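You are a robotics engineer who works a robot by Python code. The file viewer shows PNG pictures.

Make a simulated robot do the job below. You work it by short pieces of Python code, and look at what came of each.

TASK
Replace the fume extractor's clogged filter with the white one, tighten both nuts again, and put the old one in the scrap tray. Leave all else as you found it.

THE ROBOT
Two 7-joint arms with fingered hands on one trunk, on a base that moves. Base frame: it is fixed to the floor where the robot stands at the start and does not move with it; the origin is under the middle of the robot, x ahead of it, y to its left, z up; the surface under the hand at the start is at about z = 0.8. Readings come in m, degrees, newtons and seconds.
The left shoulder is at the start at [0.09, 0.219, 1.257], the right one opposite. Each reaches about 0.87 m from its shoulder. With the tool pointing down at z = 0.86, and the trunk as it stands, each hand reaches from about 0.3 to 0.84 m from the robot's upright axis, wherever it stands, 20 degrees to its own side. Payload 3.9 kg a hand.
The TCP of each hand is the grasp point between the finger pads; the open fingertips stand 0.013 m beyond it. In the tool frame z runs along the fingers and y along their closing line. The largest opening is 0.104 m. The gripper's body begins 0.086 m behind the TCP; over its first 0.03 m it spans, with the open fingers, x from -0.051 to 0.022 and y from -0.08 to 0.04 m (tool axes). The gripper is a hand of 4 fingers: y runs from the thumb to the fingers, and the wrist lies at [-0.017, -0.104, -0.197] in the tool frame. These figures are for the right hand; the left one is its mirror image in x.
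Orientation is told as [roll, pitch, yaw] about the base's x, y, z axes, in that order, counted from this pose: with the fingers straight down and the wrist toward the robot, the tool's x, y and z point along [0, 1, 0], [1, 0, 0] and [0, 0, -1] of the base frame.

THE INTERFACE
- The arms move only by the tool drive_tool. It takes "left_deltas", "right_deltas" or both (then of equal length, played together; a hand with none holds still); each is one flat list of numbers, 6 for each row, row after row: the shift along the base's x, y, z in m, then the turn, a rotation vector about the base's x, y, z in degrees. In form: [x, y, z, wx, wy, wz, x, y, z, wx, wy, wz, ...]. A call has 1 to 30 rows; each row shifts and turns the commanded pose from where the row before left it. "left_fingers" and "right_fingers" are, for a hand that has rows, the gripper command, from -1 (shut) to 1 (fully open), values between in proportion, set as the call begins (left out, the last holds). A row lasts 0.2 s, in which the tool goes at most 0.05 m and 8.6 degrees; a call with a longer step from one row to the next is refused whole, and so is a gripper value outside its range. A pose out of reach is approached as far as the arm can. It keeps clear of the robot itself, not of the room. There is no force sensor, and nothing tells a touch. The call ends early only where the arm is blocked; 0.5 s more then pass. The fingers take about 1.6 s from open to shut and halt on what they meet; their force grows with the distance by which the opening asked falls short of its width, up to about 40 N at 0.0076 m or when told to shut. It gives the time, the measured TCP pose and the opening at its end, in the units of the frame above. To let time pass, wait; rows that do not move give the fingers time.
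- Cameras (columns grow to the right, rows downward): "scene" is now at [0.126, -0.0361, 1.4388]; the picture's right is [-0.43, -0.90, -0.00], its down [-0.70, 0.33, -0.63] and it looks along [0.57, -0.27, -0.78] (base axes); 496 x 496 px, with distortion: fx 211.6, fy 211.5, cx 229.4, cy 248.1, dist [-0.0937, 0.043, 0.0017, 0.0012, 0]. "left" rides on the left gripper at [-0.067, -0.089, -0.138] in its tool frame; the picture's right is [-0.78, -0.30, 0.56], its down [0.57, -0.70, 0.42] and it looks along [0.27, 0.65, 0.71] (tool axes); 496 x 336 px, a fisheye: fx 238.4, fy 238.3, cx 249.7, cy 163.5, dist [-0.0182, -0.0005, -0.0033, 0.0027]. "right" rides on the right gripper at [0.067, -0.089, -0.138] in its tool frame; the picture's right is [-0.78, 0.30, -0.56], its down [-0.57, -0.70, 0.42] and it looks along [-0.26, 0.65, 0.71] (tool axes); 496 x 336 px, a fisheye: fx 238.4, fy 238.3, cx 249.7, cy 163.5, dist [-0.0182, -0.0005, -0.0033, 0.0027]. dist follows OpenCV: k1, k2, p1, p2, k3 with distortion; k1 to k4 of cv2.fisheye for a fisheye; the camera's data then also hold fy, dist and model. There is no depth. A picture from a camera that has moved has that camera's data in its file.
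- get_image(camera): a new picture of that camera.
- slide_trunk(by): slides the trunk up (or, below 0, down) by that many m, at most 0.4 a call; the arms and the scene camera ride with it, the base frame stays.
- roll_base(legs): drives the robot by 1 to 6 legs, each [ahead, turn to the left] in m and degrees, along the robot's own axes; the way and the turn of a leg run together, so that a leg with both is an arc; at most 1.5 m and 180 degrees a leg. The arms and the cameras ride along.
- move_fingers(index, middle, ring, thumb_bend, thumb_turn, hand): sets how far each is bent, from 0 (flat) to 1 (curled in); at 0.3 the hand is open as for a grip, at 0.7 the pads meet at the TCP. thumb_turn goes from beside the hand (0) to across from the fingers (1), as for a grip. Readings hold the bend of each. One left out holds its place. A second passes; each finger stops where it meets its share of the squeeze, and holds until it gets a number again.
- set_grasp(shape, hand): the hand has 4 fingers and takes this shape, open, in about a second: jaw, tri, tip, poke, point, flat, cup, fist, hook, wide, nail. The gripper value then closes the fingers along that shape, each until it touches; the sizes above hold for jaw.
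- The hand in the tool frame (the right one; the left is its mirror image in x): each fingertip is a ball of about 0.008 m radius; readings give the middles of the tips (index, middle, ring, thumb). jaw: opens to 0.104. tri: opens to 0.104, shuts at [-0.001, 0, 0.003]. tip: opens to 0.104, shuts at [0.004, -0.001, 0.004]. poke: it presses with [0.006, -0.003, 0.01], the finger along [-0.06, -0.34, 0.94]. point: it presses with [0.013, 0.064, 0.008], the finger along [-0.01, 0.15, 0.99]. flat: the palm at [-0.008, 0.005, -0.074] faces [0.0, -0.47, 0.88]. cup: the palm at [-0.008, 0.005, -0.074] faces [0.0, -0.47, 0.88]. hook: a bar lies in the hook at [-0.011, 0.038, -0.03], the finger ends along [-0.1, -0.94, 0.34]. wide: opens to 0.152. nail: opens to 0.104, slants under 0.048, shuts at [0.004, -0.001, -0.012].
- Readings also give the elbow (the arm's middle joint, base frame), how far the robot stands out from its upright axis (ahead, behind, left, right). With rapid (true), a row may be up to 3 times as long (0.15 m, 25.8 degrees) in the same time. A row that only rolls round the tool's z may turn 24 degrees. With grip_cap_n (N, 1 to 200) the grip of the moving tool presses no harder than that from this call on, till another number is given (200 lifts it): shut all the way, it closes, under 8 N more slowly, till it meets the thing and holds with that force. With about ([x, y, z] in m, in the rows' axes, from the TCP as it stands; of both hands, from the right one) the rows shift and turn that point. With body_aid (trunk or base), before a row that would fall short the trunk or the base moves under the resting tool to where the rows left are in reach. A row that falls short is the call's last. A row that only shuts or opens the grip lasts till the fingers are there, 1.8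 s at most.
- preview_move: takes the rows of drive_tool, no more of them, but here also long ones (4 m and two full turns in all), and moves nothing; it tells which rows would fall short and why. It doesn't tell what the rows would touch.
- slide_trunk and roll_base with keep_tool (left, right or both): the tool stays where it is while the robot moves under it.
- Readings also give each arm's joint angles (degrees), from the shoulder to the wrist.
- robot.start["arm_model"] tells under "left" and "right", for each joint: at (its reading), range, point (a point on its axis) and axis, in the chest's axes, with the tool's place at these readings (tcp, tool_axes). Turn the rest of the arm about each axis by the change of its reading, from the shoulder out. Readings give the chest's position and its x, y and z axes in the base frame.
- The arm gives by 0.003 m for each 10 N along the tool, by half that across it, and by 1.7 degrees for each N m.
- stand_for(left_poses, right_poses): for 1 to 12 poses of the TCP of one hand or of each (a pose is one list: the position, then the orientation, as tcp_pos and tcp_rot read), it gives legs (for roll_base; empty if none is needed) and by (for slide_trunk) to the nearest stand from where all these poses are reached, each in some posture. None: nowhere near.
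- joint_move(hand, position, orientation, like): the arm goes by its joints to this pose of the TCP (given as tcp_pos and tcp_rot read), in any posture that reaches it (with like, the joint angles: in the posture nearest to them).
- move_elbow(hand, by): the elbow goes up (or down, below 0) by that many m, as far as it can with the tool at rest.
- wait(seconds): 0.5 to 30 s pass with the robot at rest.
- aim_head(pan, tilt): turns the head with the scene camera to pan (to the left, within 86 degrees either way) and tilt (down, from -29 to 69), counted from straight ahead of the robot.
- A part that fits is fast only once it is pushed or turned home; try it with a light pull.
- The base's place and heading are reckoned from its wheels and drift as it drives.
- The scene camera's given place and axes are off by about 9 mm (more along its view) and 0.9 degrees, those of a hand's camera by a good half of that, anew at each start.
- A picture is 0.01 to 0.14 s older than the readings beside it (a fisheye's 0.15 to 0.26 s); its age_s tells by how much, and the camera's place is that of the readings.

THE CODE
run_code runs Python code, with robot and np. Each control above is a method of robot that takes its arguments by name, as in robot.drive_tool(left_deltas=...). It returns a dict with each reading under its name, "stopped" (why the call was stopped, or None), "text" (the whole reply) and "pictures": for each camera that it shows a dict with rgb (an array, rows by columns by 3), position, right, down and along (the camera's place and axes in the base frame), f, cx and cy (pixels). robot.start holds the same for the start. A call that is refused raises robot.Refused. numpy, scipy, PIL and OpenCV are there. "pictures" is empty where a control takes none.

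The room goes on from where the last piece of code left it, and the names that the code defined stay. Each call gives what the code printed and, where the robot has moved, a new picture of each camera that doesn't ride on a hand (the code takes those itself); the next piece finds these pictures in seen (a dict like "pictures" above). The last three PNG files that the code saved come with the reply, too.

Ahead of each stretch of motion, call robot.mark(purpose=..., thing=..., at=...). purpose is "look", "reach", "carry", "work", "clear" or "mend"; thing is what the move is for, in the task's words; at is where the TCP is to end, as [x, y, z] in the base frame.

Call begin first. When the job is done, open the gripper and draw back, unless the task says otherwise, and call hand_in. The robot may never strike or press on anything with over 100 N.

Request:
begin()

```text
The code runs in /workdir/runs/start0.
time_s: 0.0
left_tcp_pos: [0.6057, -0.0167, 1.0494]
left_tcp_rot: [0.0, -0.1, 0.1]
left_gripper_width: 0.1037
left_shape: jaw
left_bend: [0.3, 0.3, 0.3, 0.3, 0.98]
left_fingertips: [[-0.0117, 0.0588, 0.003], [0.0111, 0.0602, 0.0044], [0.035, 0.0603, 0.0], [-0.0005, -0.0605, 0.0014]]
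left_joint angles: [77.2, 39.5, -61.7, 88.5, -127.9, 80.2, -116.6]
left_elbow: [0.3637, 0.3143, 1.2353]
right_tcp_pos: [0.4207, -0.3643, 1.0444]
right_tcp_rot: [0.0, 0.1, -0.1]
right_gripper_width: 0.1036
right_shape: jaw
right_bend: [0.3, 0.3, 0.3, 0.3, 0.98]
right_fingertips: [[0.0115, 0.0595, 0.0024], [-0.011, 0.0601, 0.0051], [-0.0346, 0.0586, 0.0], [0.0001, -0.0596, 0.0004]]
right_joint angles: [13.5, 146.7, -49.4, 142.8, 24.4, -5.2, 102.0]
right_elbow: [0.0556, -0.4015, 1.4725]
trunk travel left (down, up): [-0.695, 0.245]
robot x, y, heading: [-0.0008, -0.0014, -0.0]
stands out: [0.683, 0.235, 0.384, 0.478]
chest position: [0.0006, 0.0003, 1.2429]
chest axes: [[1.0, 0.0, -0.0001], [0.0, 1.0, 0.0002], [0.0001, -0.0002, 1.0]]
head pan, tilt: [-25.4, 51.1]
at 0 s; pictures: scene
```

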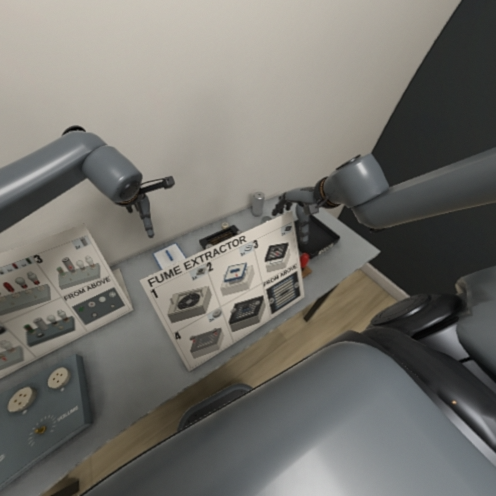

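```python
import cv2, os
from PIL import Image
print(os.getcwd())
print({k:v for k,v in robot.start.items() if k not in('pictures','text')})
def save(pic,name,scale=2,crop=None):
    im=pic['rgb']
    if crop: im=im[crop[1]:crop[3],crop[0]:crop[2]]
    im=cv2.resize(im,None,fx=scale,fy=scale,interpolation=cv2.INTER_CUBIC)
    Image.fromarray(im).save(name)
s=robot.get_image(camera='scene')
print(s.keys())
s0=s['pictures']['scene']
print({k:v for k,v in s0.items() if k!='rgb'})
l0=robot.get_image(camera='left')['pictures']['left']
r0=robot.get_image(camera='right')['pictures']['right']
save(s0,'s.png',5,(120,170,380,390))
save(l0,'l.png',2.5);save(r0,'r.png',2.5)
```

```text
/workdir/runs/start0
{'stopped': None, 'time_s': 0.0, 'left_tcp_pos': [0.6057, -0.0167, 1.0494], 'left_tcp_rot': [0.0, -0.1, 0.1], 'left_gripper_width': 0.1037, 'left_shape': 'jaw', 'left_bend': [0.3, 0.3, 0.3, 0.3, 0.98], 'left_fingertips': [[-0.0117, 0.0588, 0.003], [0.0111, 0.0602, 0.0044], [0.035, 0.0603, 0.0], [-0.0005, -0.0605, 0.0014]], 'left_joint angles': [77.2, 39.5, -61.7, 88.5, -127.9, 80.2, -116.6], 'left_elbow': [0.3637, 0.3143, 1.2353], 'right_tcp_pos': [0.4207, -0.3643, 1.0444], 'right_tcp_rot': [0.0, 0.1, -0.1], 'right_gripper_width': 0.1036, 'right_shape': 'jaw', 'right_bend': [0.3, 0.3, 0.3, 0.3, 0.98], 'right_fingertips': [[0.0115, 0.0595, 0.0024], [-0.011, 0.0601, 0.0051], [-0.0346, 0.0586, 0.0], [0.0001, -0.0596, 0.0004]], 'right_joint angles': [13.5, 146.7, -49.4, 142.8, 24.4, -5.2, 102.0], 'right_elbow': [0.0556, -0.4015, 1.4725], 'trunk travel left (down, up)': [-0.695, 0.245], 'robot x, y, heading': [-0.0008, -0.0014, -0.0], 'stands out': [0.683, 0.235, 0.384, 0.478], 'chest position': [0.0006, 0.0003, 1.2429], 'chest axes': [[1.0, 0.0, -0.0001], [0.0, 1.0, 0.0002], [0.0001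, -0.0002, 1.0]], 'head pan, tilt': [-25.4, 51.1], 'arm_model': {'left': {'at': [77.25, 39.52, -61.66, 88.48, -127.87, 80.19, -116.56], 'range': [[-66.0, 170.0], [-23.0, 147.0], [-147.0, 147.0], [2.0, 144.0], [-164.0, 164.0], [-115.0, 115.0], [-172.0, 172.0]], 'point': [[0.0699, 0.1537, 0.0001], [0.0899, 0.2185, 0.0153], [0.1682, 0.2552, 0.0082], [0.3636, 0.3143, -0.0047], [0.4397, 0.2315, 0.0068], [0.5011, -0.0003, 0.0037], [0.5342, -0.0003, -0.0403]], 'axis': [[0.0, -0.9554, -0.2954], [0.2206, -0.2881, 0.9319], [-0.9022, -0.4233, 0.0828], [-0.0182, -0.1543, -0.9879], [-0.4546, 0.8813, -0.1292], [0.7142, 0.4473, 0.5383], [-0.6019, 0.0, 0.7985]], 'slides': [False, False, False, False, False, False, False], 'tcp': [0.6056, -0.0171, -0.1929], 'tool_axes': [[-0.0002, 1.0, -0.0002], [1.0, 0.0002, 0.0001], [0.0001, -0.0002, -1.0]]}, 'right': {'at': [13.48, 146.68, -49.39, 142.76, 24.44, -5.2, 102.02], 'range': [[-66.0, 170.0], [-23.0, 147.0], [-147.0, 147.0], [2.0, 144.0], [-164.0, 164.0], [-115.0, 115.0], [-172.0, 172.0]], 'point': [[0.0699, -0.1533, 0.0001], [0.0747, -0.2227, 0.0007], [0.0618, -0.2708, 0.0717], [0.0547, -0.4004, 0.2298], [0.1339, -0.4147, 0.1505], [0.3173, -0.3817, -0.0004], [0.3504, -0.3817, -0.0444]], 'axis': [[0.0, -0.9553, 0.2957], [-0.9724, -0.0689, -0.2227], [-0.1483, -0.5544, 0.819], [0.6211, 0.5922, 0.5133], [0.5837, 0.0875, -0.8072], [0.7818, 0.2077, 0.5879], [0.6012, -0.0012, -0.7991]], 'slides': [False, False, False, False, False, False, False], 'tcp': [0.4217, -0.3651, -0.1971], 'tool_axes': [[0.0012, 1.0, -0.0006], [1.0, -0.0012, -0.0008], [-0.0008, -0.0006, -1.0]]}}}
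dict_keys(['stopped', 'text', 'taken', 'pictures'])
{'position': array([ 0.126 , -0.0361,  1.4388]), 'right': array([-4.295e-01, -9.031e-01, -1.000e-04]), 'down': array([-0.703 ,  0.3345, -0.6276]), 'along': array([ 0.5668, -0.2695, -0.7786]), 'f': 211.6, 'cx': 229.4, 'cy': 248.1, 'fy': 211.5, 'dist': array([-0.0937,  0.043 ,  0.0017,  0.0012,  0.    ]), 'model': 'radial', 'age_s': 0.044}
at 0 s; pictures: s.png, l.png, r.png
```

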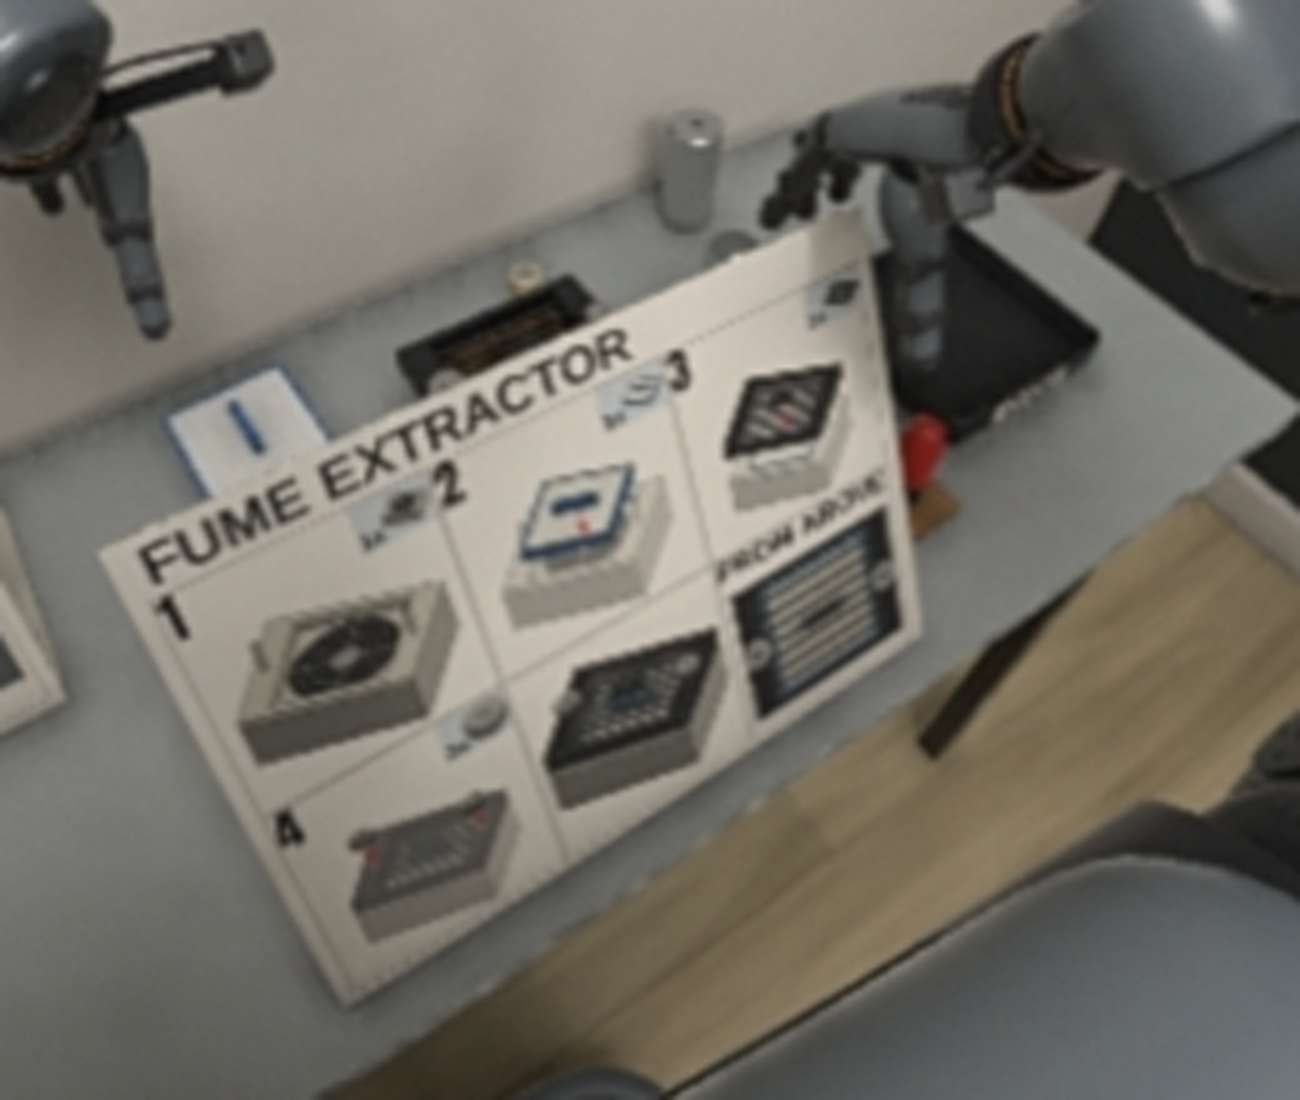

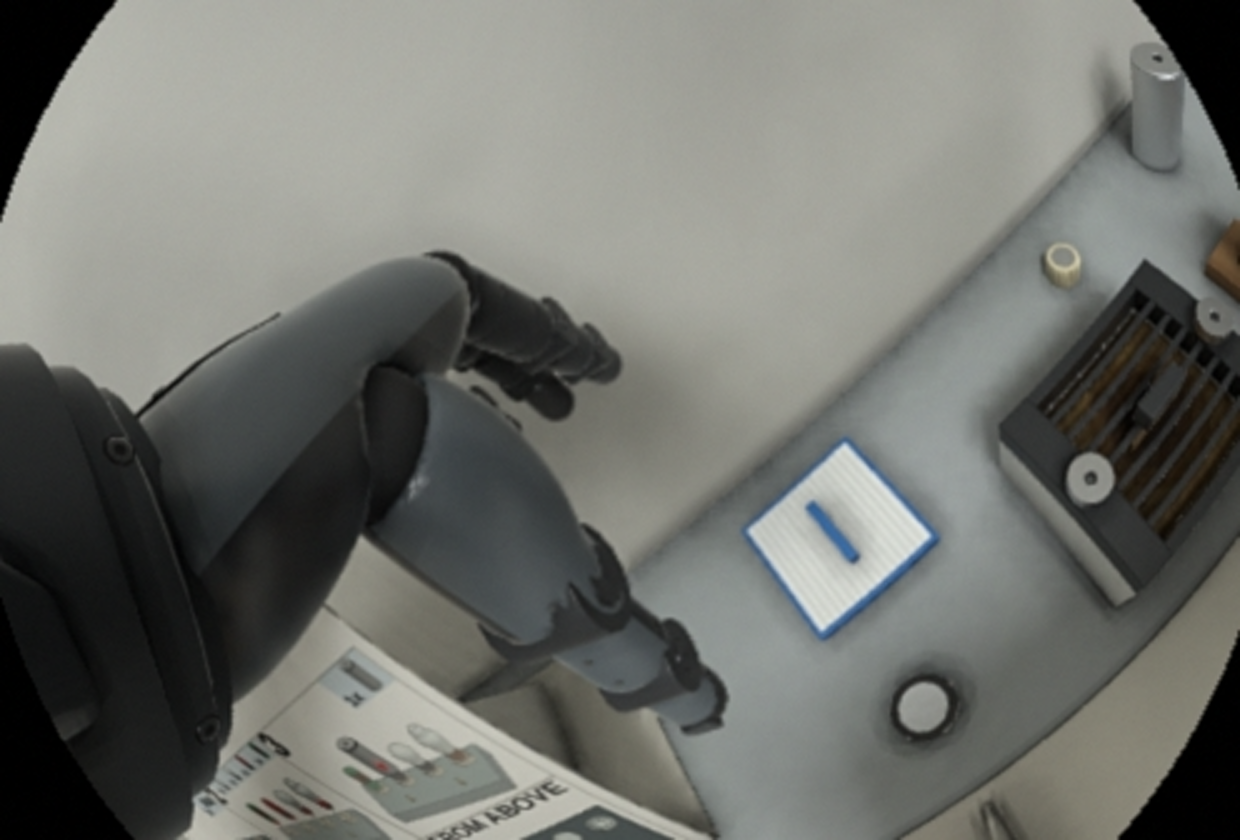

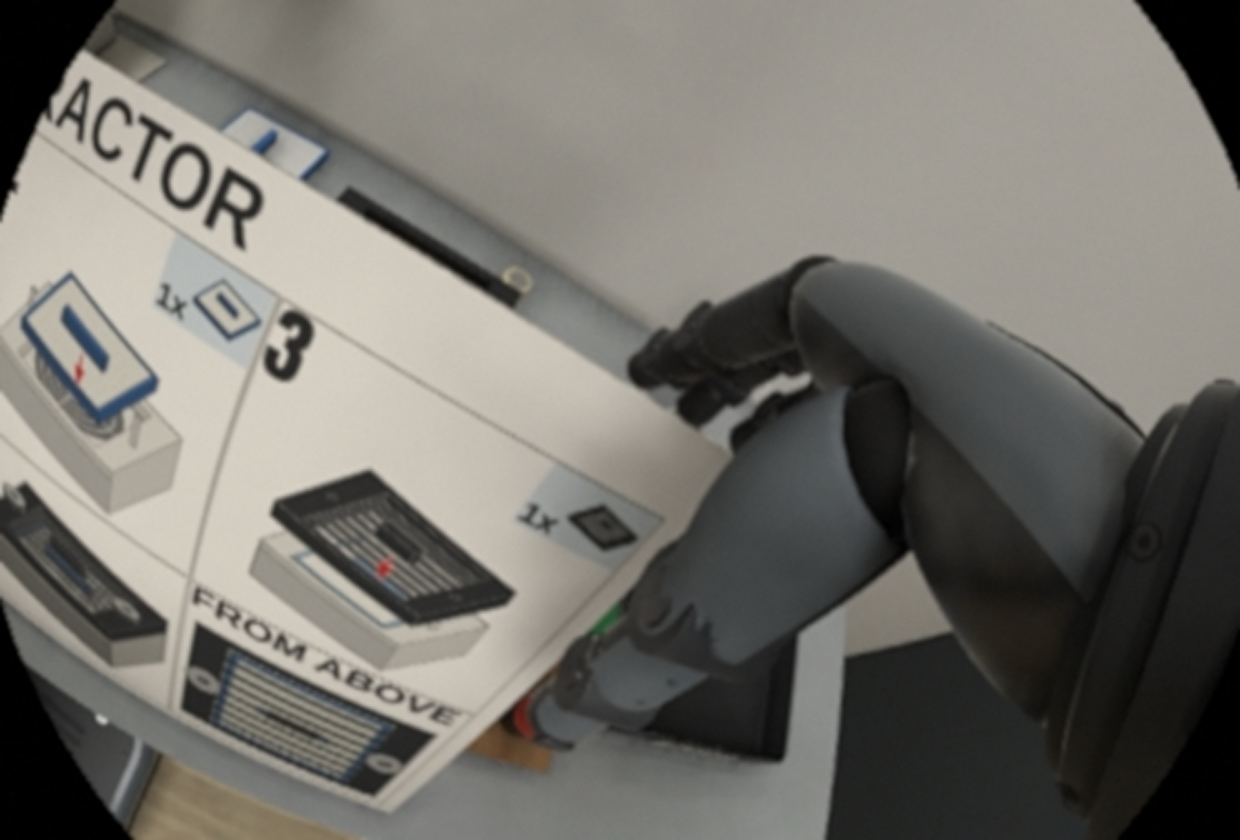

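```python
from scipy.spatial.transform import Rotation as Rot
def Kof(p): return np.array([[p['f'],0,p['cx']],[0,p.get('fy',p['f']),p['cy']],[0,0,1.]])
def Rof(p):
    R=np.stack([p['right'],p['down'],p['along']],1).astype(float)
    u,s_,vt=np.linalg.svd(R); return u@vt
def ray(p,uv):
    pts=np.array(uv,float).reshape(-1,1,2)
    if p['model']=='radial':
        n=cv2.undistortPointsIter(pts,Kof(p),np.array(p['dist'],float),None,None,(3,100,1e-9)).reshape(-1,2)
        d=np.c_[n,np.ones(len(n))]
    else:
        q=(pts.reshape(-1,2)-[p['cx'],p['cy']])/[p['f'],p['fy']]
        rd=np.linalg.norm(q,axis=1); th=rd.copy(); k=p['dist']
        for _ in range(30):
            th=rd/(1+k[0]*th**2+k[1]*th**4+k[2]*th**6+k[3]*th**8)
        d=np.c_[q/np.maximum(rd,1e-9)[:,None]*np.sin(th)[:,None],np.cos(th)]
    d=d@Rof(p).T
    d/=np.linalg.norm(d,axis=1)[:,None]
    return d[0] if np.ndim(uv)==1 else d
def proj(p,X):
    X1=np.atleast_2d(np.array(X,float))
    c=(X1-p['position'])@Rof(p)
    if p['model']=='radial':
        uv=cv2.projectPoints(c.reshape(-1,1,3),np.zeros(3),np.zeros(3),Kof(p),np.array(p['dist'],float))[0].reshape(-1,2)
    else:
        r=np.linalg.norm(c[:,:2],axis=1); th=np.arctan2(r,c[:,2]);k=p['dist']
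        rd=th*(1+k[0]*th**2+k[1]*th**4+k[2]*th**6+k[3]*th**8)
        uv=c[:,:2]/np.maximum(r,1e-9)[:,None]*rd[:,None]*[p['f'],p['fy']]+[p['cx'],p['cy']]
    return uv[0] if np.ndim(X)==1 else uv
def onz(p,uv,z):
    d=ray(p,uv); t=(z-p['position'][2])/d[...,2]
    return p['position']+d*np.asarray(t)[...,None]
def tri(obs):
    A=np.zeros((3,3));b=np.zeros(3)
    for p,uv in obs:
        d=ray(p,uv);M=np.eye(3)-np.outer(d,d);A+=M;b+=M@p['position']
    X=np.linalg.solve(A,b)
    return X,[np.round(proj(p,X)-uv,1) for p,uv in obs]
def view(pic,name,crop=None,scale=4,step=20,marks=None):
    im=pic['rgb']
    if crop is None: crop=(0,0,im.shape[1],im.shape[0])
    x0,y0,x1,y1=crop
    im=cv2.resize(np.ascontiguousarray(im[y0:y1,x0:x1]),None,fx=scale,fy=scale,interpolation=cv2.INTER_CUBIC)
    f=lambda u,v:(int(round((u-x0+.5)*scale-.5)),int(round((v-y0+.5)*scale-.5)))
    if step:
        for u in range((x0//step+1)*step,x1,step):
            a=f(u,y0)[0];cv2.line(im,(a,0),(a,8),(255,255,0),1);cv2.putText(im,str(u),(a-12,22),0,.4,(255,255,0),1)
        for v in range((y0//step+1)*step,y1,step):
            a=f(x0,v)[1];cv2.line(im,(0,a),(8,a),(255,255,0),1);cv2.putText(im,str(v),(10,a+4),0,.4,(255,255,0),1)
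    if marks is not None:
        for m in np.atleast_2d(marks): cv2.drawMarker(im,f(*m),(255,0,255),cv2.MARKER_CROSS,8,1)
    Image.fromarray(im).save(name)
np.set_printoptions(precision=4,suppress=True)
print({k:v for k,v in l0.items() if k!='rgb'})
view(l0,'l.png',(280,0,496,336),4)
view(s0,'s.png',(130,180,350,380),6)
view(r0,'r.png',(0,0,350,336),3)
```

```text
{'position': array([ 0.5184, -0.0845,  1.1878]), 'right': array([-0.2958, -0.7752, -0.5582]), 'down': array([-0.7   ,  0.5735, -0.4256]), 'along': array([ 0.65  ,  0.2649, -0.7122]), 'f': 238.4, 'cx': 249.7, 'cy': 163.5, 'fy': 238.3, 'dist': array([-0.0182, -0.0005, -0.0033,  0.0027]), 'model': 'fisheye', 'age_s': 0.199}
at 0 s; pictures: l.png, s.png, r.png
```

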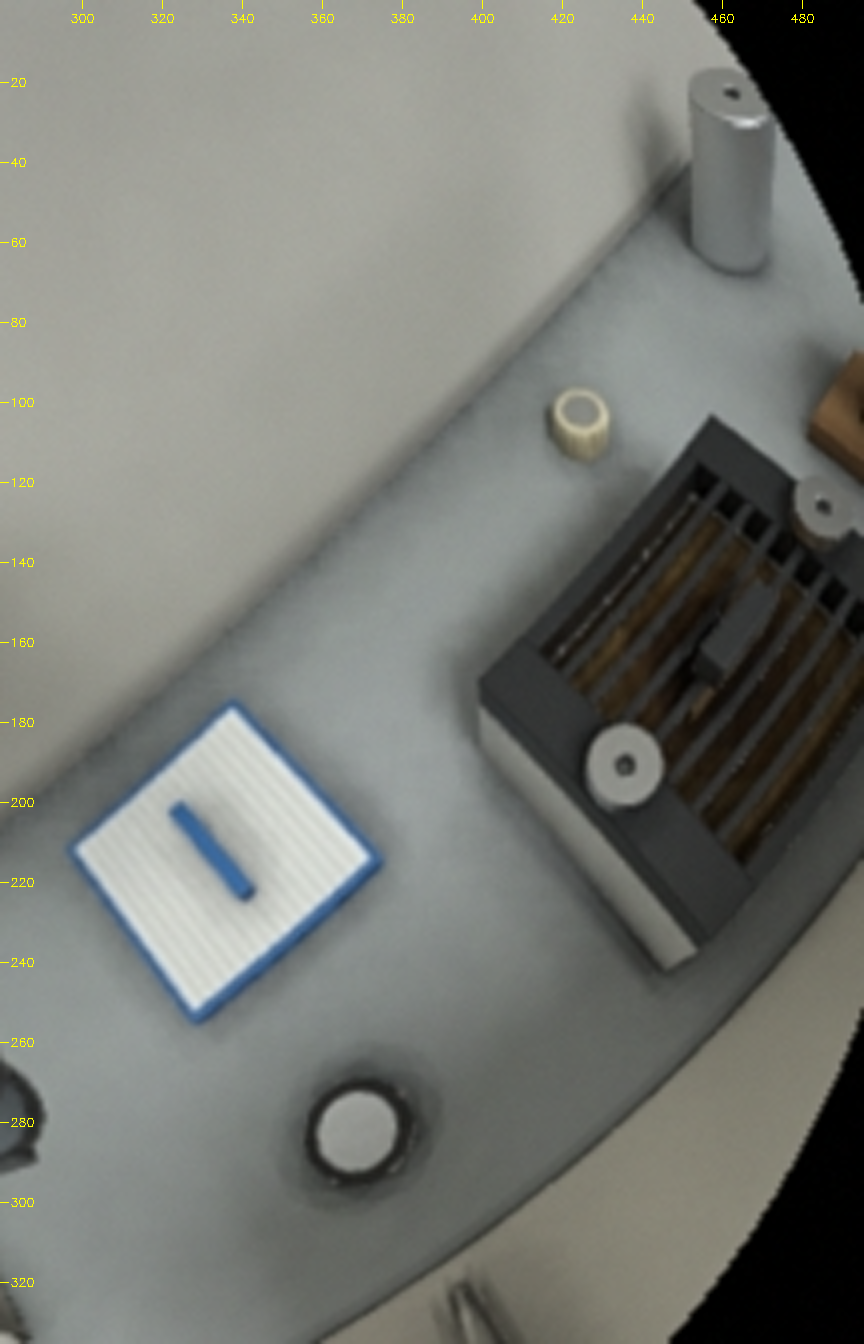

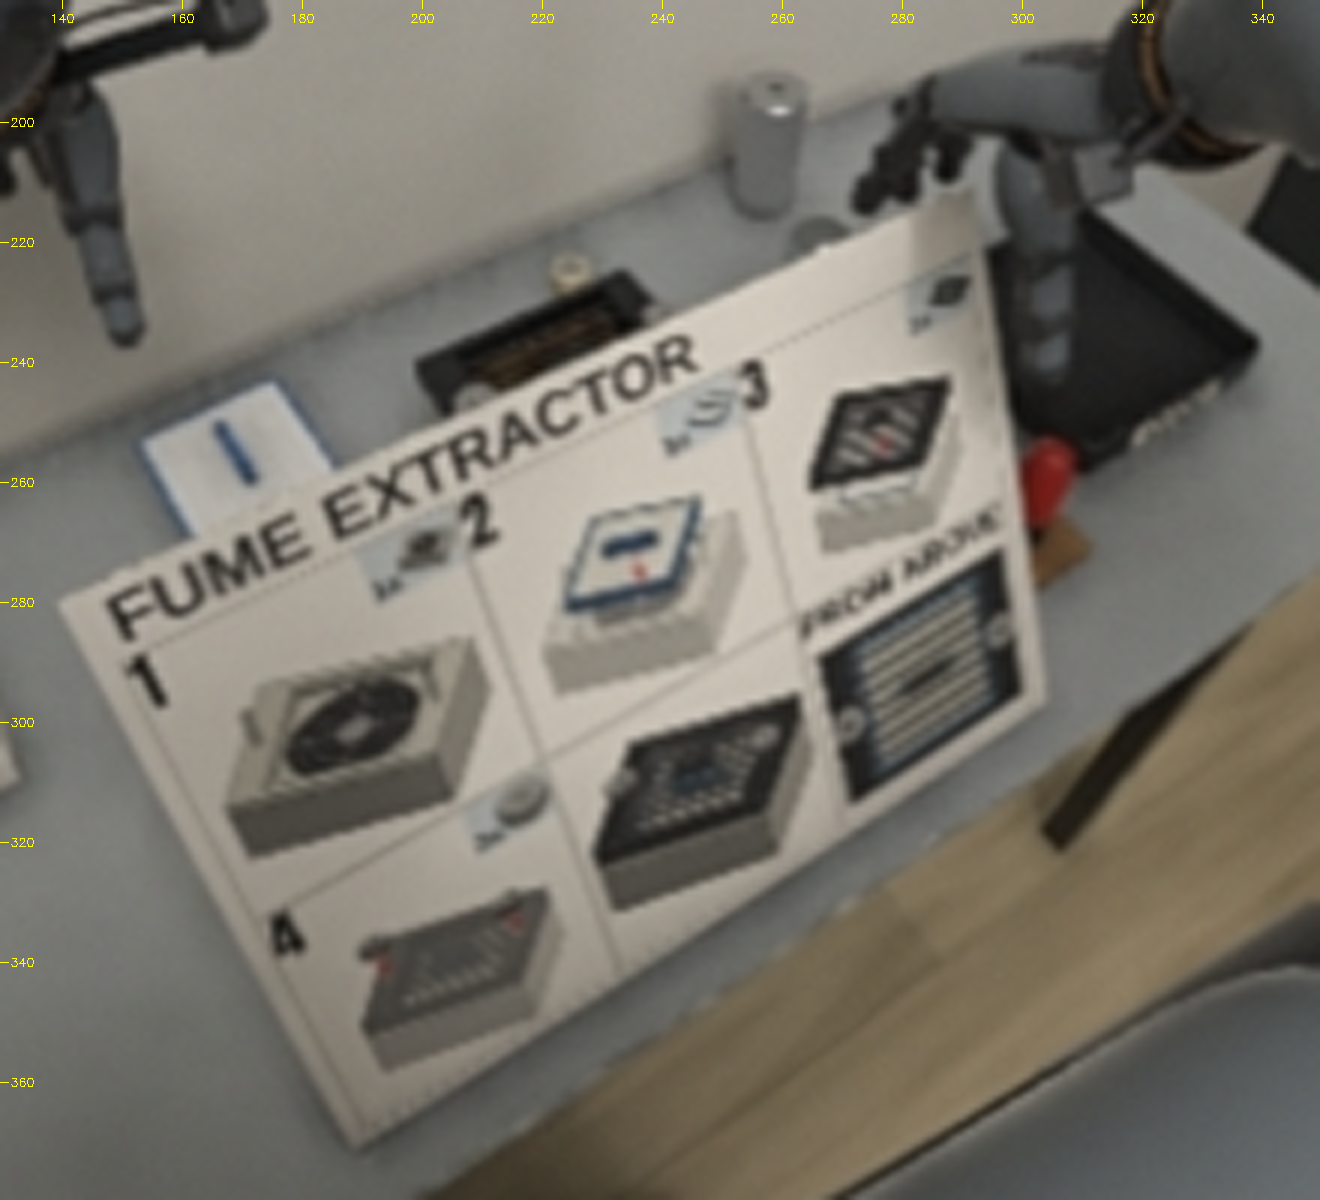

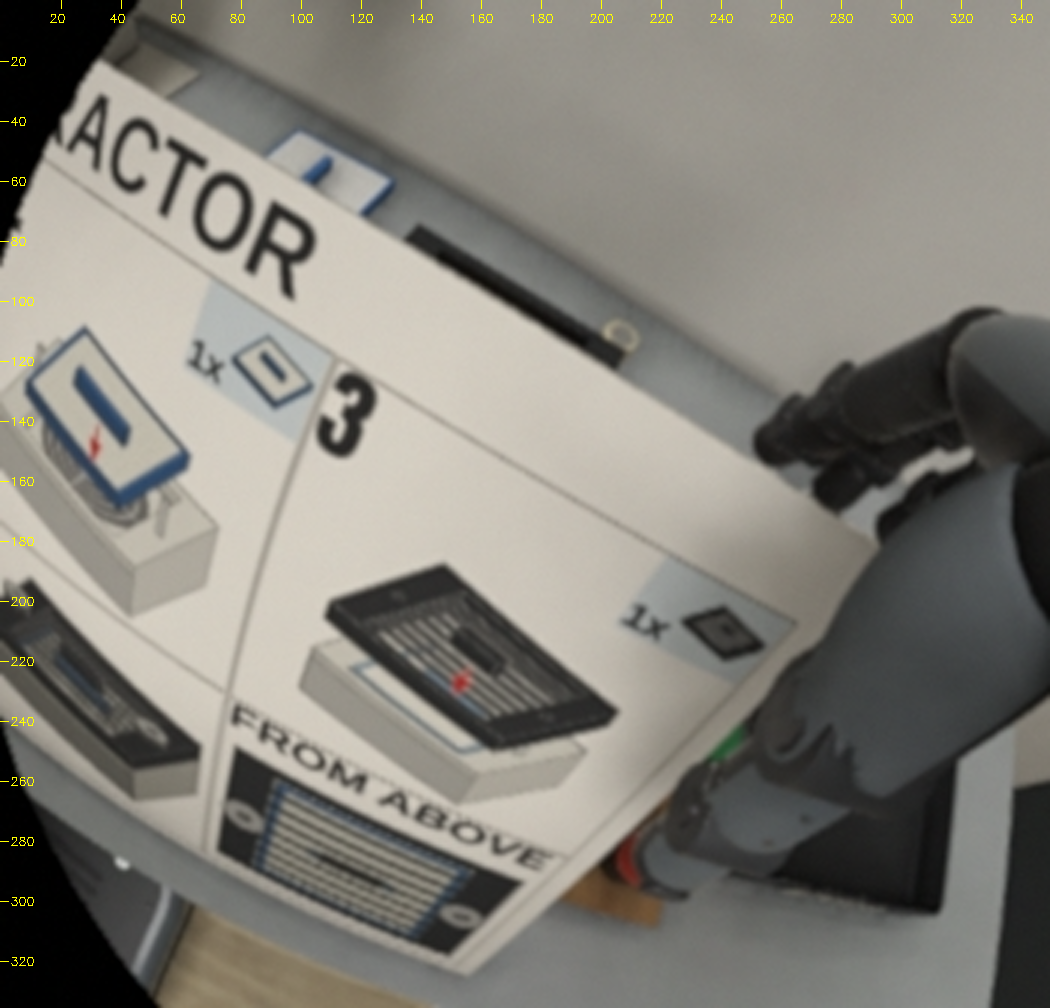

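```python
def L(x,y): return (280+(x+.5)/4-.5,(y+.5)/4-.5)
def S(x,y): return (130+(x+.5)/6-.5,180+(y+.5)/6-.5)
def Rr(x,y): return ((x+.5)/3-.5,(y+.5)/3-.5)
pts={'filt far right':[(l0,L(233,701)),(s0,S(275,379)),(r0,Rr(394,180))],
'filt far left':[(l0,L(68,850)),(s0,S(138,440)),(r0,Rr(300,130))],
'knob':[(l0,L(580,410)),(s0,S(571,268)),(r0,Rr(620,333))],
'cover far left':[(l0,L(480,680)),(s0,S(416,360)),(r0,Rr(417,226))],
'cover far right':[(l0,L(713,415)),(s0,S(622,269))],
'cyl':[(l0,L(732,93)),(s0,S(778,90))],
'nutL':[(l0,L(626,765)),(s0,S(473,402))],
'card TR':[(s0,S(968,186)),(r0,Rr(880,545))],
'card BR':[(s0,S(1047,702)),(r0,Rr(468,977))],
'card 3':[(s0,S(742,368)),(r0,Rr(337,356))],
'tray near right':[(s0,S(1259,343)),(r0,Rr(942,910))],
}
for k,o in pts.items(): print(k,*tri(o))
for k,uv in {'cardBL':S(357,1150),'cardBR':S(1047,702),'tbl near':S(430,1190),'tbl near2':S(1300,580),'wall':S(0,455),'wall2':S(700,180),'red':S(1050,520),'tray fr':S(1090,215),'tray nl':S(1085,475)}.items(): print(k,onz(s0,uv,0.8))
for k,uv in {'f1':L(233,701),'f2':L(68,850),'f3':L(196,1022),'f4':L(382,860),'disc':L(358,1132),'ex b':L(668,970),'ex b2':L(480,735),'wall':L(230,630),'wall2':L(680,170),'brown':L(810,440)}.items(): print(k,onz(l0,uv,0.8))
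for k,uv in {'cardTL':S(58,598),'cardTR':S(968,186)}.items(): print(k,onz(s0,uv,1.0))
```

```text
filt far right [ 0.7115 -0.0791  0.8069] [array([-2. ,  5.8]), array([ 0.5, -2. ]), array([1.2, 1.3])]
filt far left [0.6986 0.0178 0.805 ] [array([-1.9,  4.3]), array([ 0.3, -1.3]), array([1.4, 1.3])]
knob [ 0.7103 -0.2942  0.8202] [array([-0.1,  6.2]), array([ 0.4, -2.2]), array([1.1, 0.3])]
cover far left [ 0.6256 -0.1554  0.8744] [array([-1.9,  7.1]), array([ 0.6, -1.8]), array([1.9, 0.7])]
cover far right [ 0.6426 -0.3027  0.876 ] [array([-1. ,  6.5]), array([ 1.1, -2.4])]
cyl [ 0.7312 -0.462   0.905 ] [array([1.6, 5. ]), array([ 0.1, -2.4])]
nutL [ 0.5724 -0.176   0.8808] [array([-4.1,  5.1]), array([ 1.9, -1.5])]
card TR [ 0.4586 -0.3846  1.0526] [array([ 0.2, -1.2]), array([-3.6,  1.8])]
card BR [ 0.2994 -0.4003  0.7907] [array([1.1, 0.1]), array([-1.1, -1.8])]
card 3 [ 0.4198 -0.2415  1.0334] [array([-0.5, -1. ]), array([-1.9,  3.5])]
tray near right [ 0.4395 -0.6753  0.8273] [array([ 0.9, -1.2]), array([-2.7,  0.1])]
cardBL [0.2534 0.0239 0.8   ]
cardBR [ 0.2987 -0.3919  0.8   ]
tbl near [ 0.2247 -0.0001  0.8   ]
tbl near2 [ 0.2947 -0.5797  0.8   ]
wall [0.724  0.1055 0.8   ]
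wall2 [ 0.7622 -0.4238  0.8   ]
red [ 0.3958 -0.4693  0.8   ]
tray fr [ 0.6039 -0.6717  0.8   ]
tray nl [ 0.4135 -0.5109  0.8   ]
f1 [ 0.7222 -0.0877  0.8   ]
f2 [0.7063 0.0123 0.8   ]
f3 [ 0.6053 -0.0049  0.8   ]
f4 [ 0.621  -0.1039  0.8   ]
disc [ 0.53   -0.0432  0.8   ]
ex b [ 0.5114 -0.1781  0.8   ]
ex b2 [ 0.6394 -0.1678  0.8   ]
wall [ 0.7539 -0.1056  0.8   ]
wall2 [ 0.8053 -0.5144  0.8   ]
brown [ 0.636  -0.4015  0.8   ]
cardTL [0.452  0.0508 1.    ]
cardTR [ 0.4995 -0.4279  1.    ]
at 0 s; pictures: none, as the robot has not moved
```

```python
from scipy.optimize import least_squares
AM=robot.start['arm_model']
R0=np.array([[0,1,0],[1,0,0],[0,0,-1.]]).T
def Rtool(rpy): return Rot.from_euler('xyz',rpy,degrees=True).as_matrix()@R0
def rodr(a,t):
    K=np.array([[0,-a[2],a[1]],[a[2],0,-a[0]],[-a[1],a[0],0]]);return np.eye(3)+np.sin(t)*K+(1-np.cos(t))*K@K
def fk(h,q,chest=np.array([0,0,1.243]),Rc=np.eye(3)):
    m=AM[h];R=np.eye(3);t=np.zeros(3);P=[];A=[]
    for i in range(7):
        a=np.array(m['axis'][i]);a=a/np.linalg.norm(a);p=np.array(m['point'][i])
        P.append(R@p+t);A.append(R@a)
        Ri=rodr(a,np.radians(q[i]-m['at'][i]));ti=p-Ri@p
        t=R@ti+t;R=R@Ri
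    tcp=R@np.array(m['tcp'])+t;Rt=R@np.array(m['tool_axes']).T
    return Rc@tcp+chest,Rc@Rt,np.array(P)@Rc.T+chest,np.array(A)@Rc.T
for h in('left','right'):
    t,R,P,A=fk(h,AM[h]['at']);print(h,t,'\n',P,np.linalg.norm(P[3]-P[1]),np.linalg.norm(P[5]-P[3]))
for uv in [(372,333),(430,290),(494,215),(396,322)]: print(onz(l0,uv,0.8))
# top-down maps
def topdown(p,z,name,xr=(0.2,0.85),yr=(-0.8,0.45),res=0.001):
    xs=np.arange(xr[1],xr[0],-res);ys=np.arange(yr[1],yr[0],-res)
    X,Y=np.meshgrid(xs,ys,indexing='ij')
    uv=proj(p,np.c_[X.ravel(),Y.ravel(),np.full(X.size,z)]).astype(np.float32).reshape(*X.shape,2)
    im=cv2.remap(p['rgb'],uv[...,0],uv[...,1],cv2.INTER_CUBIC)
    st=0.05 if res>=0.0007 else (0.02 if res>0.00015 else 0.01)
    for x in np.arange(np.ceil(xr[0]/st)*st,xr[1],st):
        r=int(round((xr[1]-x)/res));cv2.line(im,(0,r),(10,r),(255,255,0),1);cv2.putText(im,'%.2f'%x,(12,r+4),0,.4,(255,255,0),1)
    for y in np.arange(np.ceil(yr[0]/st)*st,yr[1],st):
        c=int(round((yr[1]-y)/res));cv2.line(im,(c,0),(c,10),(255,255,0),1);cv2.putText(im,'%.2f'%y,(c-18,24),0,.4,(255,255,0),1)
    if name: Image.fromarray(im).save(name)
    return im
topdown(l0,0.8,'l.png');topdown(s0,0.8,'s.png',xr=(0.0,0.85));view(s0,'r.png',(0,200,260,496),4)
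```

```text
left [ 0.6056 -0.0171  1.0501] 
 [[ 0.0699  0.1537  1.2431]
 [ 0.0899  0.2185  1.2583]
 [ 0.1682  0.2552  1.2512]
 [ 0.3636  0.3143  1.2383]
 [ 0.4397  0.2315  1.2498]
 [ 0.5011 -0.0003  1.2467]
 [ 0.5342 -0.0003  1.2027]] 0.29067048353763064 0.34343845154554264
right [ 0.4217 -0.3651  1.0459] 
 [[ 0.0699 -0.1533  1.2431]
 [ 0.0747 -0.2227  1.2437]
 [ 0.0618 -0.2708  1.3147]
 [ 0.0547 -0.4004  1.4728]
 [ 0.1339 -0.4147  1.3935]
 [ 0.3173 -0.3817  1.2426]
 [ 0.3504 -0.3817  1.1986]] 0.29062708063771353 0.34971486957234177
[ 0.4516 -0.0143  0.8   ]
[ 0.4646 -0.1199  0.8   ]
[ 0.4886 -0.2723  0.8   ]
[ 0.4492 -0.0538  0.8   ]
at 0 s; pictures: l.png, s.png, r.png
```

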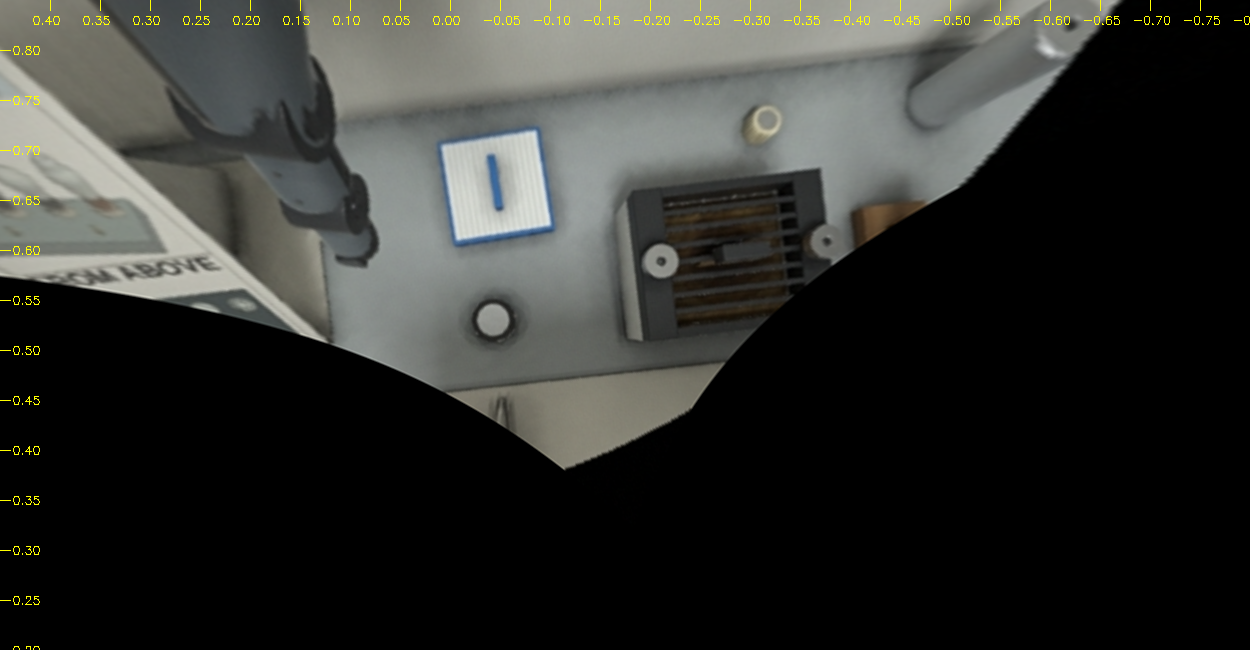

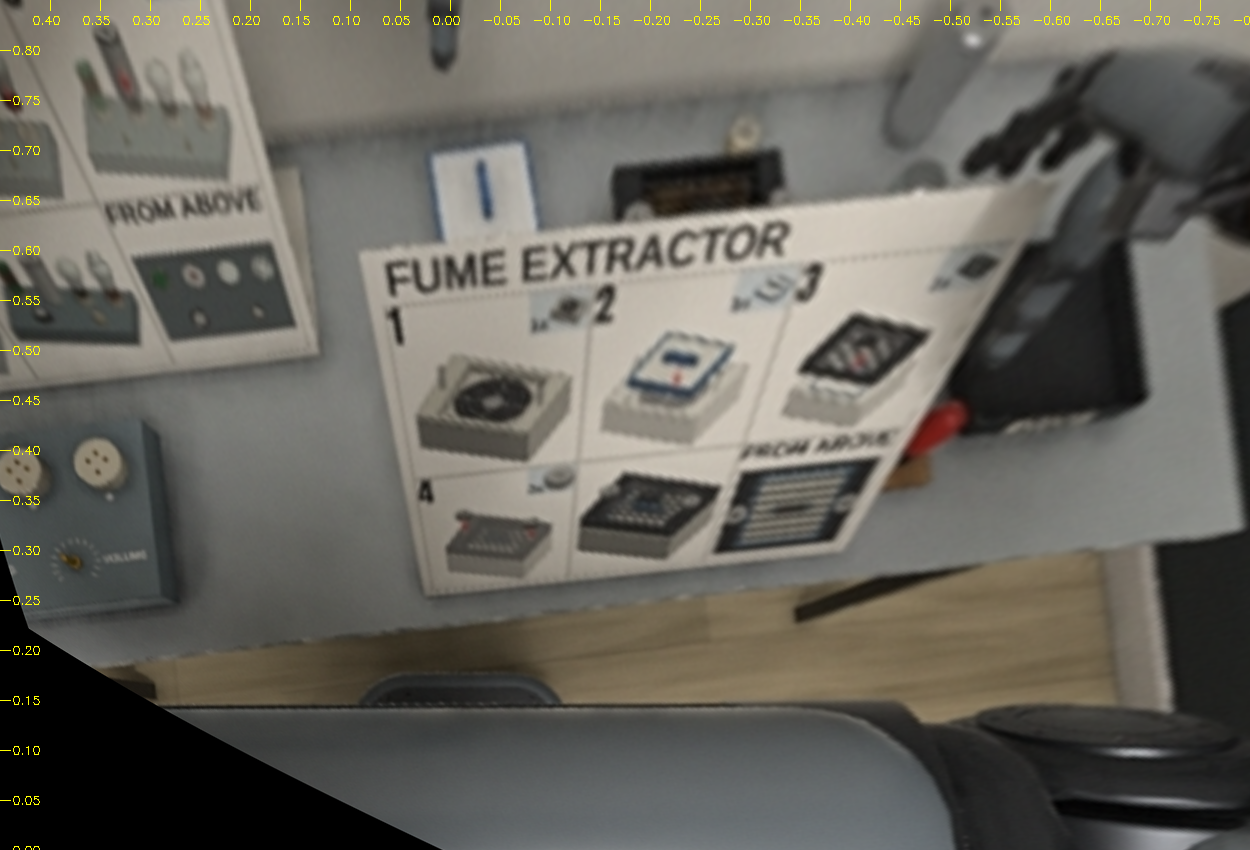

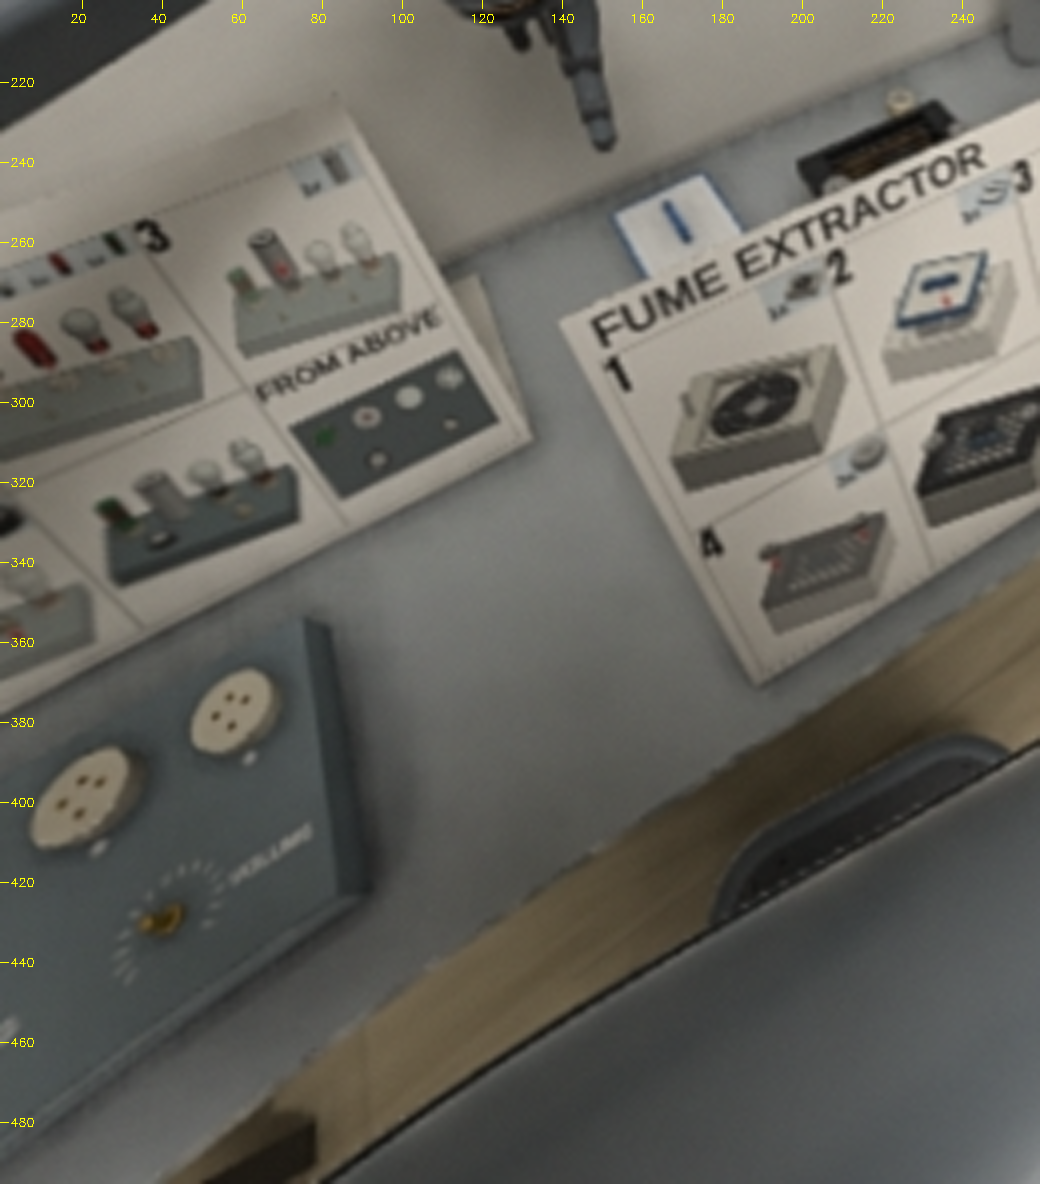

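```python
TH=np.radians(6.8);U=np.array([np.cos(TH),np.sin(TH),0]);V=np.array([-np.sin(TH),np.cos(TH),0]);Z=np.array([0,0,1.])
cardBR=np.array([0.302,-0.398,0.8]);cup=U*np.sin(np.radians(31))+Z*np.cos(np.radians(31))
def dcard(P):
    d=np.atleast_2d(P)-cardBR;a=np.clip(d@V,0,0.425);b=np.clip(d@cup,0,0.303)
    return np.linalg.norm(d-np.outer(a,V)-np.outer(b,cup),axis=1)
def clear(h,t,R,P):
    s=np.linspace(0,1,14)[:,None]
    sx=1 if h=='right' else -1
    fore=dcard(P[5]+(P[4]-P[5])*s).min()-0.042
    hand=dcard(P[5]+(t+R@[0,-0.02,-0.086]-P[5])*s).min()-0.042
    cam=dcard(t+R@[0.067*sx,-0.089,-0.138])[0]-0.025
    return min(fore,hand,cam)
def ikres(q,h,pos,R,chest,Rc):
    t,Rt,P,A=fk(h,q,chest,Rc)
    return np.r_[(t-pos)*3,Rot.from_matrix(Rt@R.T).as_rotvec()]
def ik(h,pos,R,q0,chest,Rc=np.eye(3),elbow=None,it=60):
    lo,hi=np.array(AM[h]['range']).T;lo=lo+2;hi=hi-2
    q=np.clip(np.array(q0,float),lo,hi)
    for i in range(it):
        t,Rt,P,A=fk(h,q,chest,Rc)
        e=np.r_[(pos-t)*3,Rot.from_matrix(R@Rt.T).as_rotvec()]
        if np.linalg.norm(e)<1e-3: break
        J=np.r_[3*np.cross(A,t-P).T,A.T]
        free=np.ones(7,bool)
        for _ in range(3):
            Jf=J*free
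            dq=Jf.T@np.linalg.solve(Jf@Jf.T+0.002*np.eye(6),e)
            bad=((q<=lo+1e-6)&(dq<0))|((q>=hi-1e-6)&(dq>0))
            if not bad.any(): break
            free&=~bad
        dq=np.degrees(dq);dq*=min(1,25/np.abs(dq).max())
        q=np.clip(q+dq,lo,hi)
    return q,np.linalg.norm(e)
rng=np.random.default_rng(0)
def sols(h,pos,R,chest,Rc=np.eye(3),n=14):
    out=[];lo,hi=np.array(AM[h]['range']).T
    for i in range(n):
        q,e=ik(h,pos,R,rng.uniform(lo,hi),chest,Rc,it=40)
        if e<2e-3:
            t,Rt,P,A=fk(h,q,chest,Rc);out.append((clear(h,t,Rt,P),q,P[3]))
    return sorted(out,key=lambda a:-a[0])
nutL=np.array([0.575,-0.182,0.872]);nutR=nutL-V*0.135
import time;t0=time.time()
for h,nm,n in[('right','R',nutR),('right','L',nutL),('left','L',nutL)]:
  for dx,dz in[(0,0),(0,0.1),(0.07,0.1),(0.07,0.17)]:
    ch=np.array([dx,0,1.243+dz]);row=[]
    for psi in range(-180,180,20):
        s_=sols(h,n,Rtool([0,0,psi]),ch,n=8)
        row.append('%4d'%(s_[0][0]*1000) if s_ else '   .')
    print(h,nm,dx,dz,' '.join(row))
print(list(range(-180,180,20)),time.time()-t0)
```

```text
code5:32: RuntimeWarning: divide by zero encountered in scalar divide
  dq=np.degrees(dq);dq*=min(1,25/np.abs(dq).max())
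right R 0 0   66   84   89   78   74   64   38    .   -1   -6  -11   21   29   46   64   36   61    .
right R 0 0.1    .    .   92   97   78   58    .   14   -2   -6    1   22   29   46   44    .    .    .
right R 0.07 0.1  122  103  127  119   78   74   42   12   -1   -6    1   25   29   46   78  113  122  131
right R 0.07 0.17    .  130  101  110   97   72  -20    2   -1   -6    1   25   29   46   78  108    .    .
right L 0 0   93   87   76  101   93  -36   33  -37  -11   -6  -40   18   29   44   63   91   63   47
right L 0 0.1    .    .   96   68   93  -24   40   13   -1  -25  -13   20   29   43   68   82    .    .
right L 0.07 0.1  112  133  117  -32  105   53    2  -14   -2   -6    1   20   29   44   68   99  132  137
right L 0.07 0.17  133  133  110   30    0   70   42   15   -1   -6  -17   20   29   44   67   99  124  127
left L 0 0    .    .    .    .   35   59   38   26   13  -38   -5  -23    .    .    .    .    .    .
left L 0 0.1    .    .    .    .    .   59  -12    0   13   -2  -13    .    .    .    .    .    .    .
left L 0.07 0.1    .    .    .    .   88   59   38   27   13   -2   -5    0    .    .    .    .    .    .
left L 0.07 0.17    .    .    .    .    .   59   38   27   13   -2   -8    .    .    .    .    .    .    .
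[-180, -160, -140, -120, -100, -80, -60, -40, -20, 0, 20, 40, 60, 80, 100, 120, 140, 160] 62.29565644264221
at 0 s; pictures: none, as the robot has not moved
```

```python
from scipy.interpolate import PchipInterpolator
rd=robot.start
cmd={'left':np.array([0.6056,-0.0169,1.0497,0,0,0.]),'right':np.array([0.4212,-0.3647,1.045,0,0,0.])}
def samples(p0,wps,v=0.04,w=7.5,n=None):
    W=np.array([p0]+[np.array(a,float) for a in wps])
    seg=np.array([max(np.linalg.norm(b[:3]-a[:3])/v,np.degrees(Rot.from_matrix(Rtool(b[3:])@Rtool(a[3:]).T).magnitude())/w,abs(b[5]-a[5])/w,1e-3) for a,b in zip(W[:-1],W[1:])])
    s=np.r_[0,np.cumsum(seg)]
    f=PchipInterpolator(s,W) if len(W)>2 else (lambda t:W[0]+np.outer(t/s[-1],W[1]-W[0]))
    D=f(np.linspace(0,s[-1],600))
    dl=np.maximum(np.linalg.norm(np.diff(D[:,:3],axis=0),axis=1)/v,np.linalg.norm(np.diff(D[:,3:],axis=0),axis=1)/w)+1e-9
    cl=np.r_[0,np.cumsum(dl)]
    if n is None: n=int(np.ceil(cl[-1]))+(2 if cl[-1]>1.5 else 0)
    n=max(n,1)
    k=np.arange(n);sp=np.minimum(1,np.minimum(k+1,n-k)/3.) if n>2 else np.ones(n)
    tt=np.r_[0,np.cumsum(sp)]/sp.sum()*cl[-1]
    return np.stack([np.interp(tt,cl,D[:,j]) for j in range(6)],1)
def rows_of(S_):
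    out=[]
    for a,b in zip(S_[:-1],S_[1:]):
        out+=list(b[:3]-a[:3])+list(Rot.from_matrix(Rtool(b[3:])@Rtool(a[3:]).T).as_rotvec(degrees=True))
    return [float(x) for x in out]
def show(r,hs=('left','right')):
    print('t',r.get('time_s'),'stopped',r['stopped'],'chest',r.get('chest position'))
    for h in hs: print(' ',h,r[h+'_tcp_pos'],r[h+'_tcp_rot'],'w',r[h+'_gripper_width'],'elb',r[h+'_elbow'],'q',r[h+'_joint angles'],'clr %.3f'%clr(h,r))
def clr(h,r):
    t,R,P,A=fk(h,r[h+'_joint angles'],np.array(r['chest position']),np.array(r['chest axes']).T);return clear(h,t,R,P)
def go(left=None,right=None,v=0.04,w=7.5,preview=False,pad=0,quiet=False,**kw):
    global rd
    W={h:x for h,x in(('left',left),('right',right)) if x is not None}
    n=max(len(samples(cmd[h],W[h],v,w))-1 for h in W)
    SS={h:samples(cmd[h],W[h],v,w,n) for h in W}
    if pad: SS={h:np.r_[S_,np.repeat(S_[-1:],pad,0)] for h,S_ in SS.items()};n+=pad
    if preview:
        SS={h:S_[np.unique(np.round(np.linspace(0,n,min(n,30)+1)).astype(int))] for h,S_ in SS.items()}
        r=robot.preview_move(**{h+'_deltas':rows_of(SS[h]) for h in W});print(n,r['text']);return r
    for i in range(0,n,30):
        rd=robot.drive_tool(**{h+'_deltas':rows_of(SS[h][i:i+31]) for h in W},**kw)
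        for h in W: cmd[h]=SS[h][min(i+30,n)].copy()
        if rd['stopped']: print(rd['text']);break
    if not quiet: show(rd,tuple(W))
    return rd
shots={}
def snap(cam,name):
    p=robot.get_image(camera=cam)['pictures'][cam];p['cam']=cam;p['rd']=rd;shots[name]=p;return p
for nm,p,c in(('l0',l0,'left'),('r0',r0,'right'),('s0',s0,'scene')): p['cam']=c;p['rd']=robot.start;shots[nm]=p
Lw=[[0.55,0.03,1.115,0,0,0],[0.42,0.15,1.13,0,0,0]]
Rw=[[0.425,-0.364,1.10,0,0,0],[0.47,-0.365,1.13,0,0,35],[0.54,-0.36,1.12,0,0,120]]
go(Lw,Rw,preview=True);
```

```text
20 right hand would fall short: row 1, 2, 3 (row 1: joint 2, 4 at its end (1 is at the shoulder); short by 0.01 m and 0.0 degrees; another posture of the arm reaches the last pose; with body_aid the robot looks for a place from which the rows are in reach)
left fingertips at the last pose, as now bent (base frame): [[0.479, 0.138, 1.127], [0.48, 0.161, 1.126], [0.48, 0.185, 1.13], [0.36, 0.15, 1.129]]
right fingertips at the last pose, as now bent (base frame): [[0.501, -0.315, 1.117], [0.52, -0.303, 1.116], [0.541, -0.292, 1.12], [0.571, -0.412, 1.119]]
at 0 s; pictures: scene
```

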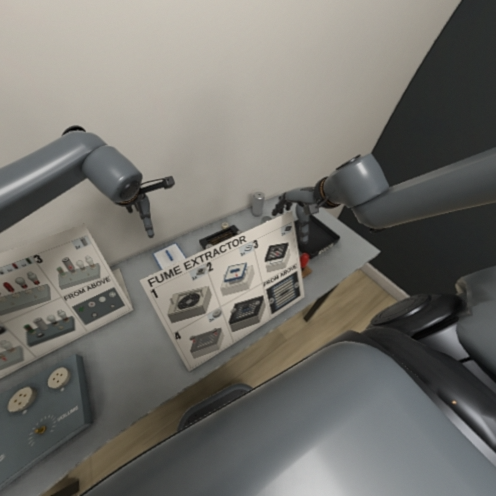

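```python
robot.mark(purpose='reach',thing='right nut of the fume extractor',at=[0.54,-0.36,1.12])
rd=robot.slide_trunk(by=0.05);show(rd)
for h in cmd: cmd[h][2]+=0.05
snap('left','l1');snap('right','r1');snap('scene','s1')
Lw=[[0.53,0.045,1.125,0,0,0],[0.42,0.15,1.13,0,0,0]]
Rw=[[0.47,-0.365,1.12,0,0,20],[0.54,-0.36,1.12,0,0,120]]
r=go(Lw,Rw,preview=True)
```

```text
t 1.2 stopped None chest [-0.0001, -0.0001, 1.2918]
  left [0.6064, -0.0167, 1.0984] [0.0, 0.0, 0.1] w 0.1037 elb [0.3652, 0.3194, 1.2863] q [77.2, 39.5, -61.7, 88.5, -127.9, 80.1, -116.6] clr 0.169
  right [0.4223, -0.366, 1.0952] [0.0, 0.1, -0.1] w 0.1036 elb [0.0552, -0.4008, 1.5192] q [13.6, 146.6, -49.5, 142.8, 24.6, -5.3, 101.8] clr 0.090
19 every row is in reach
left fingertips at the last pose, as now bent (base frame): [[0.479, 0.138, 1.126], [0.48, 0.161, 1.125], [0.48, 0.185, 1.129], [0.36, 0.15, 1.128]]
right fingertips at the last pose, as now bent (base frame): [[0.501, -0.315, 1.117], [0.52, -0.303, 1.116], [0.541, -0.291, 1.12], [0.57, -0.412, 1.119]]
at 1 s; pictures: scene
```

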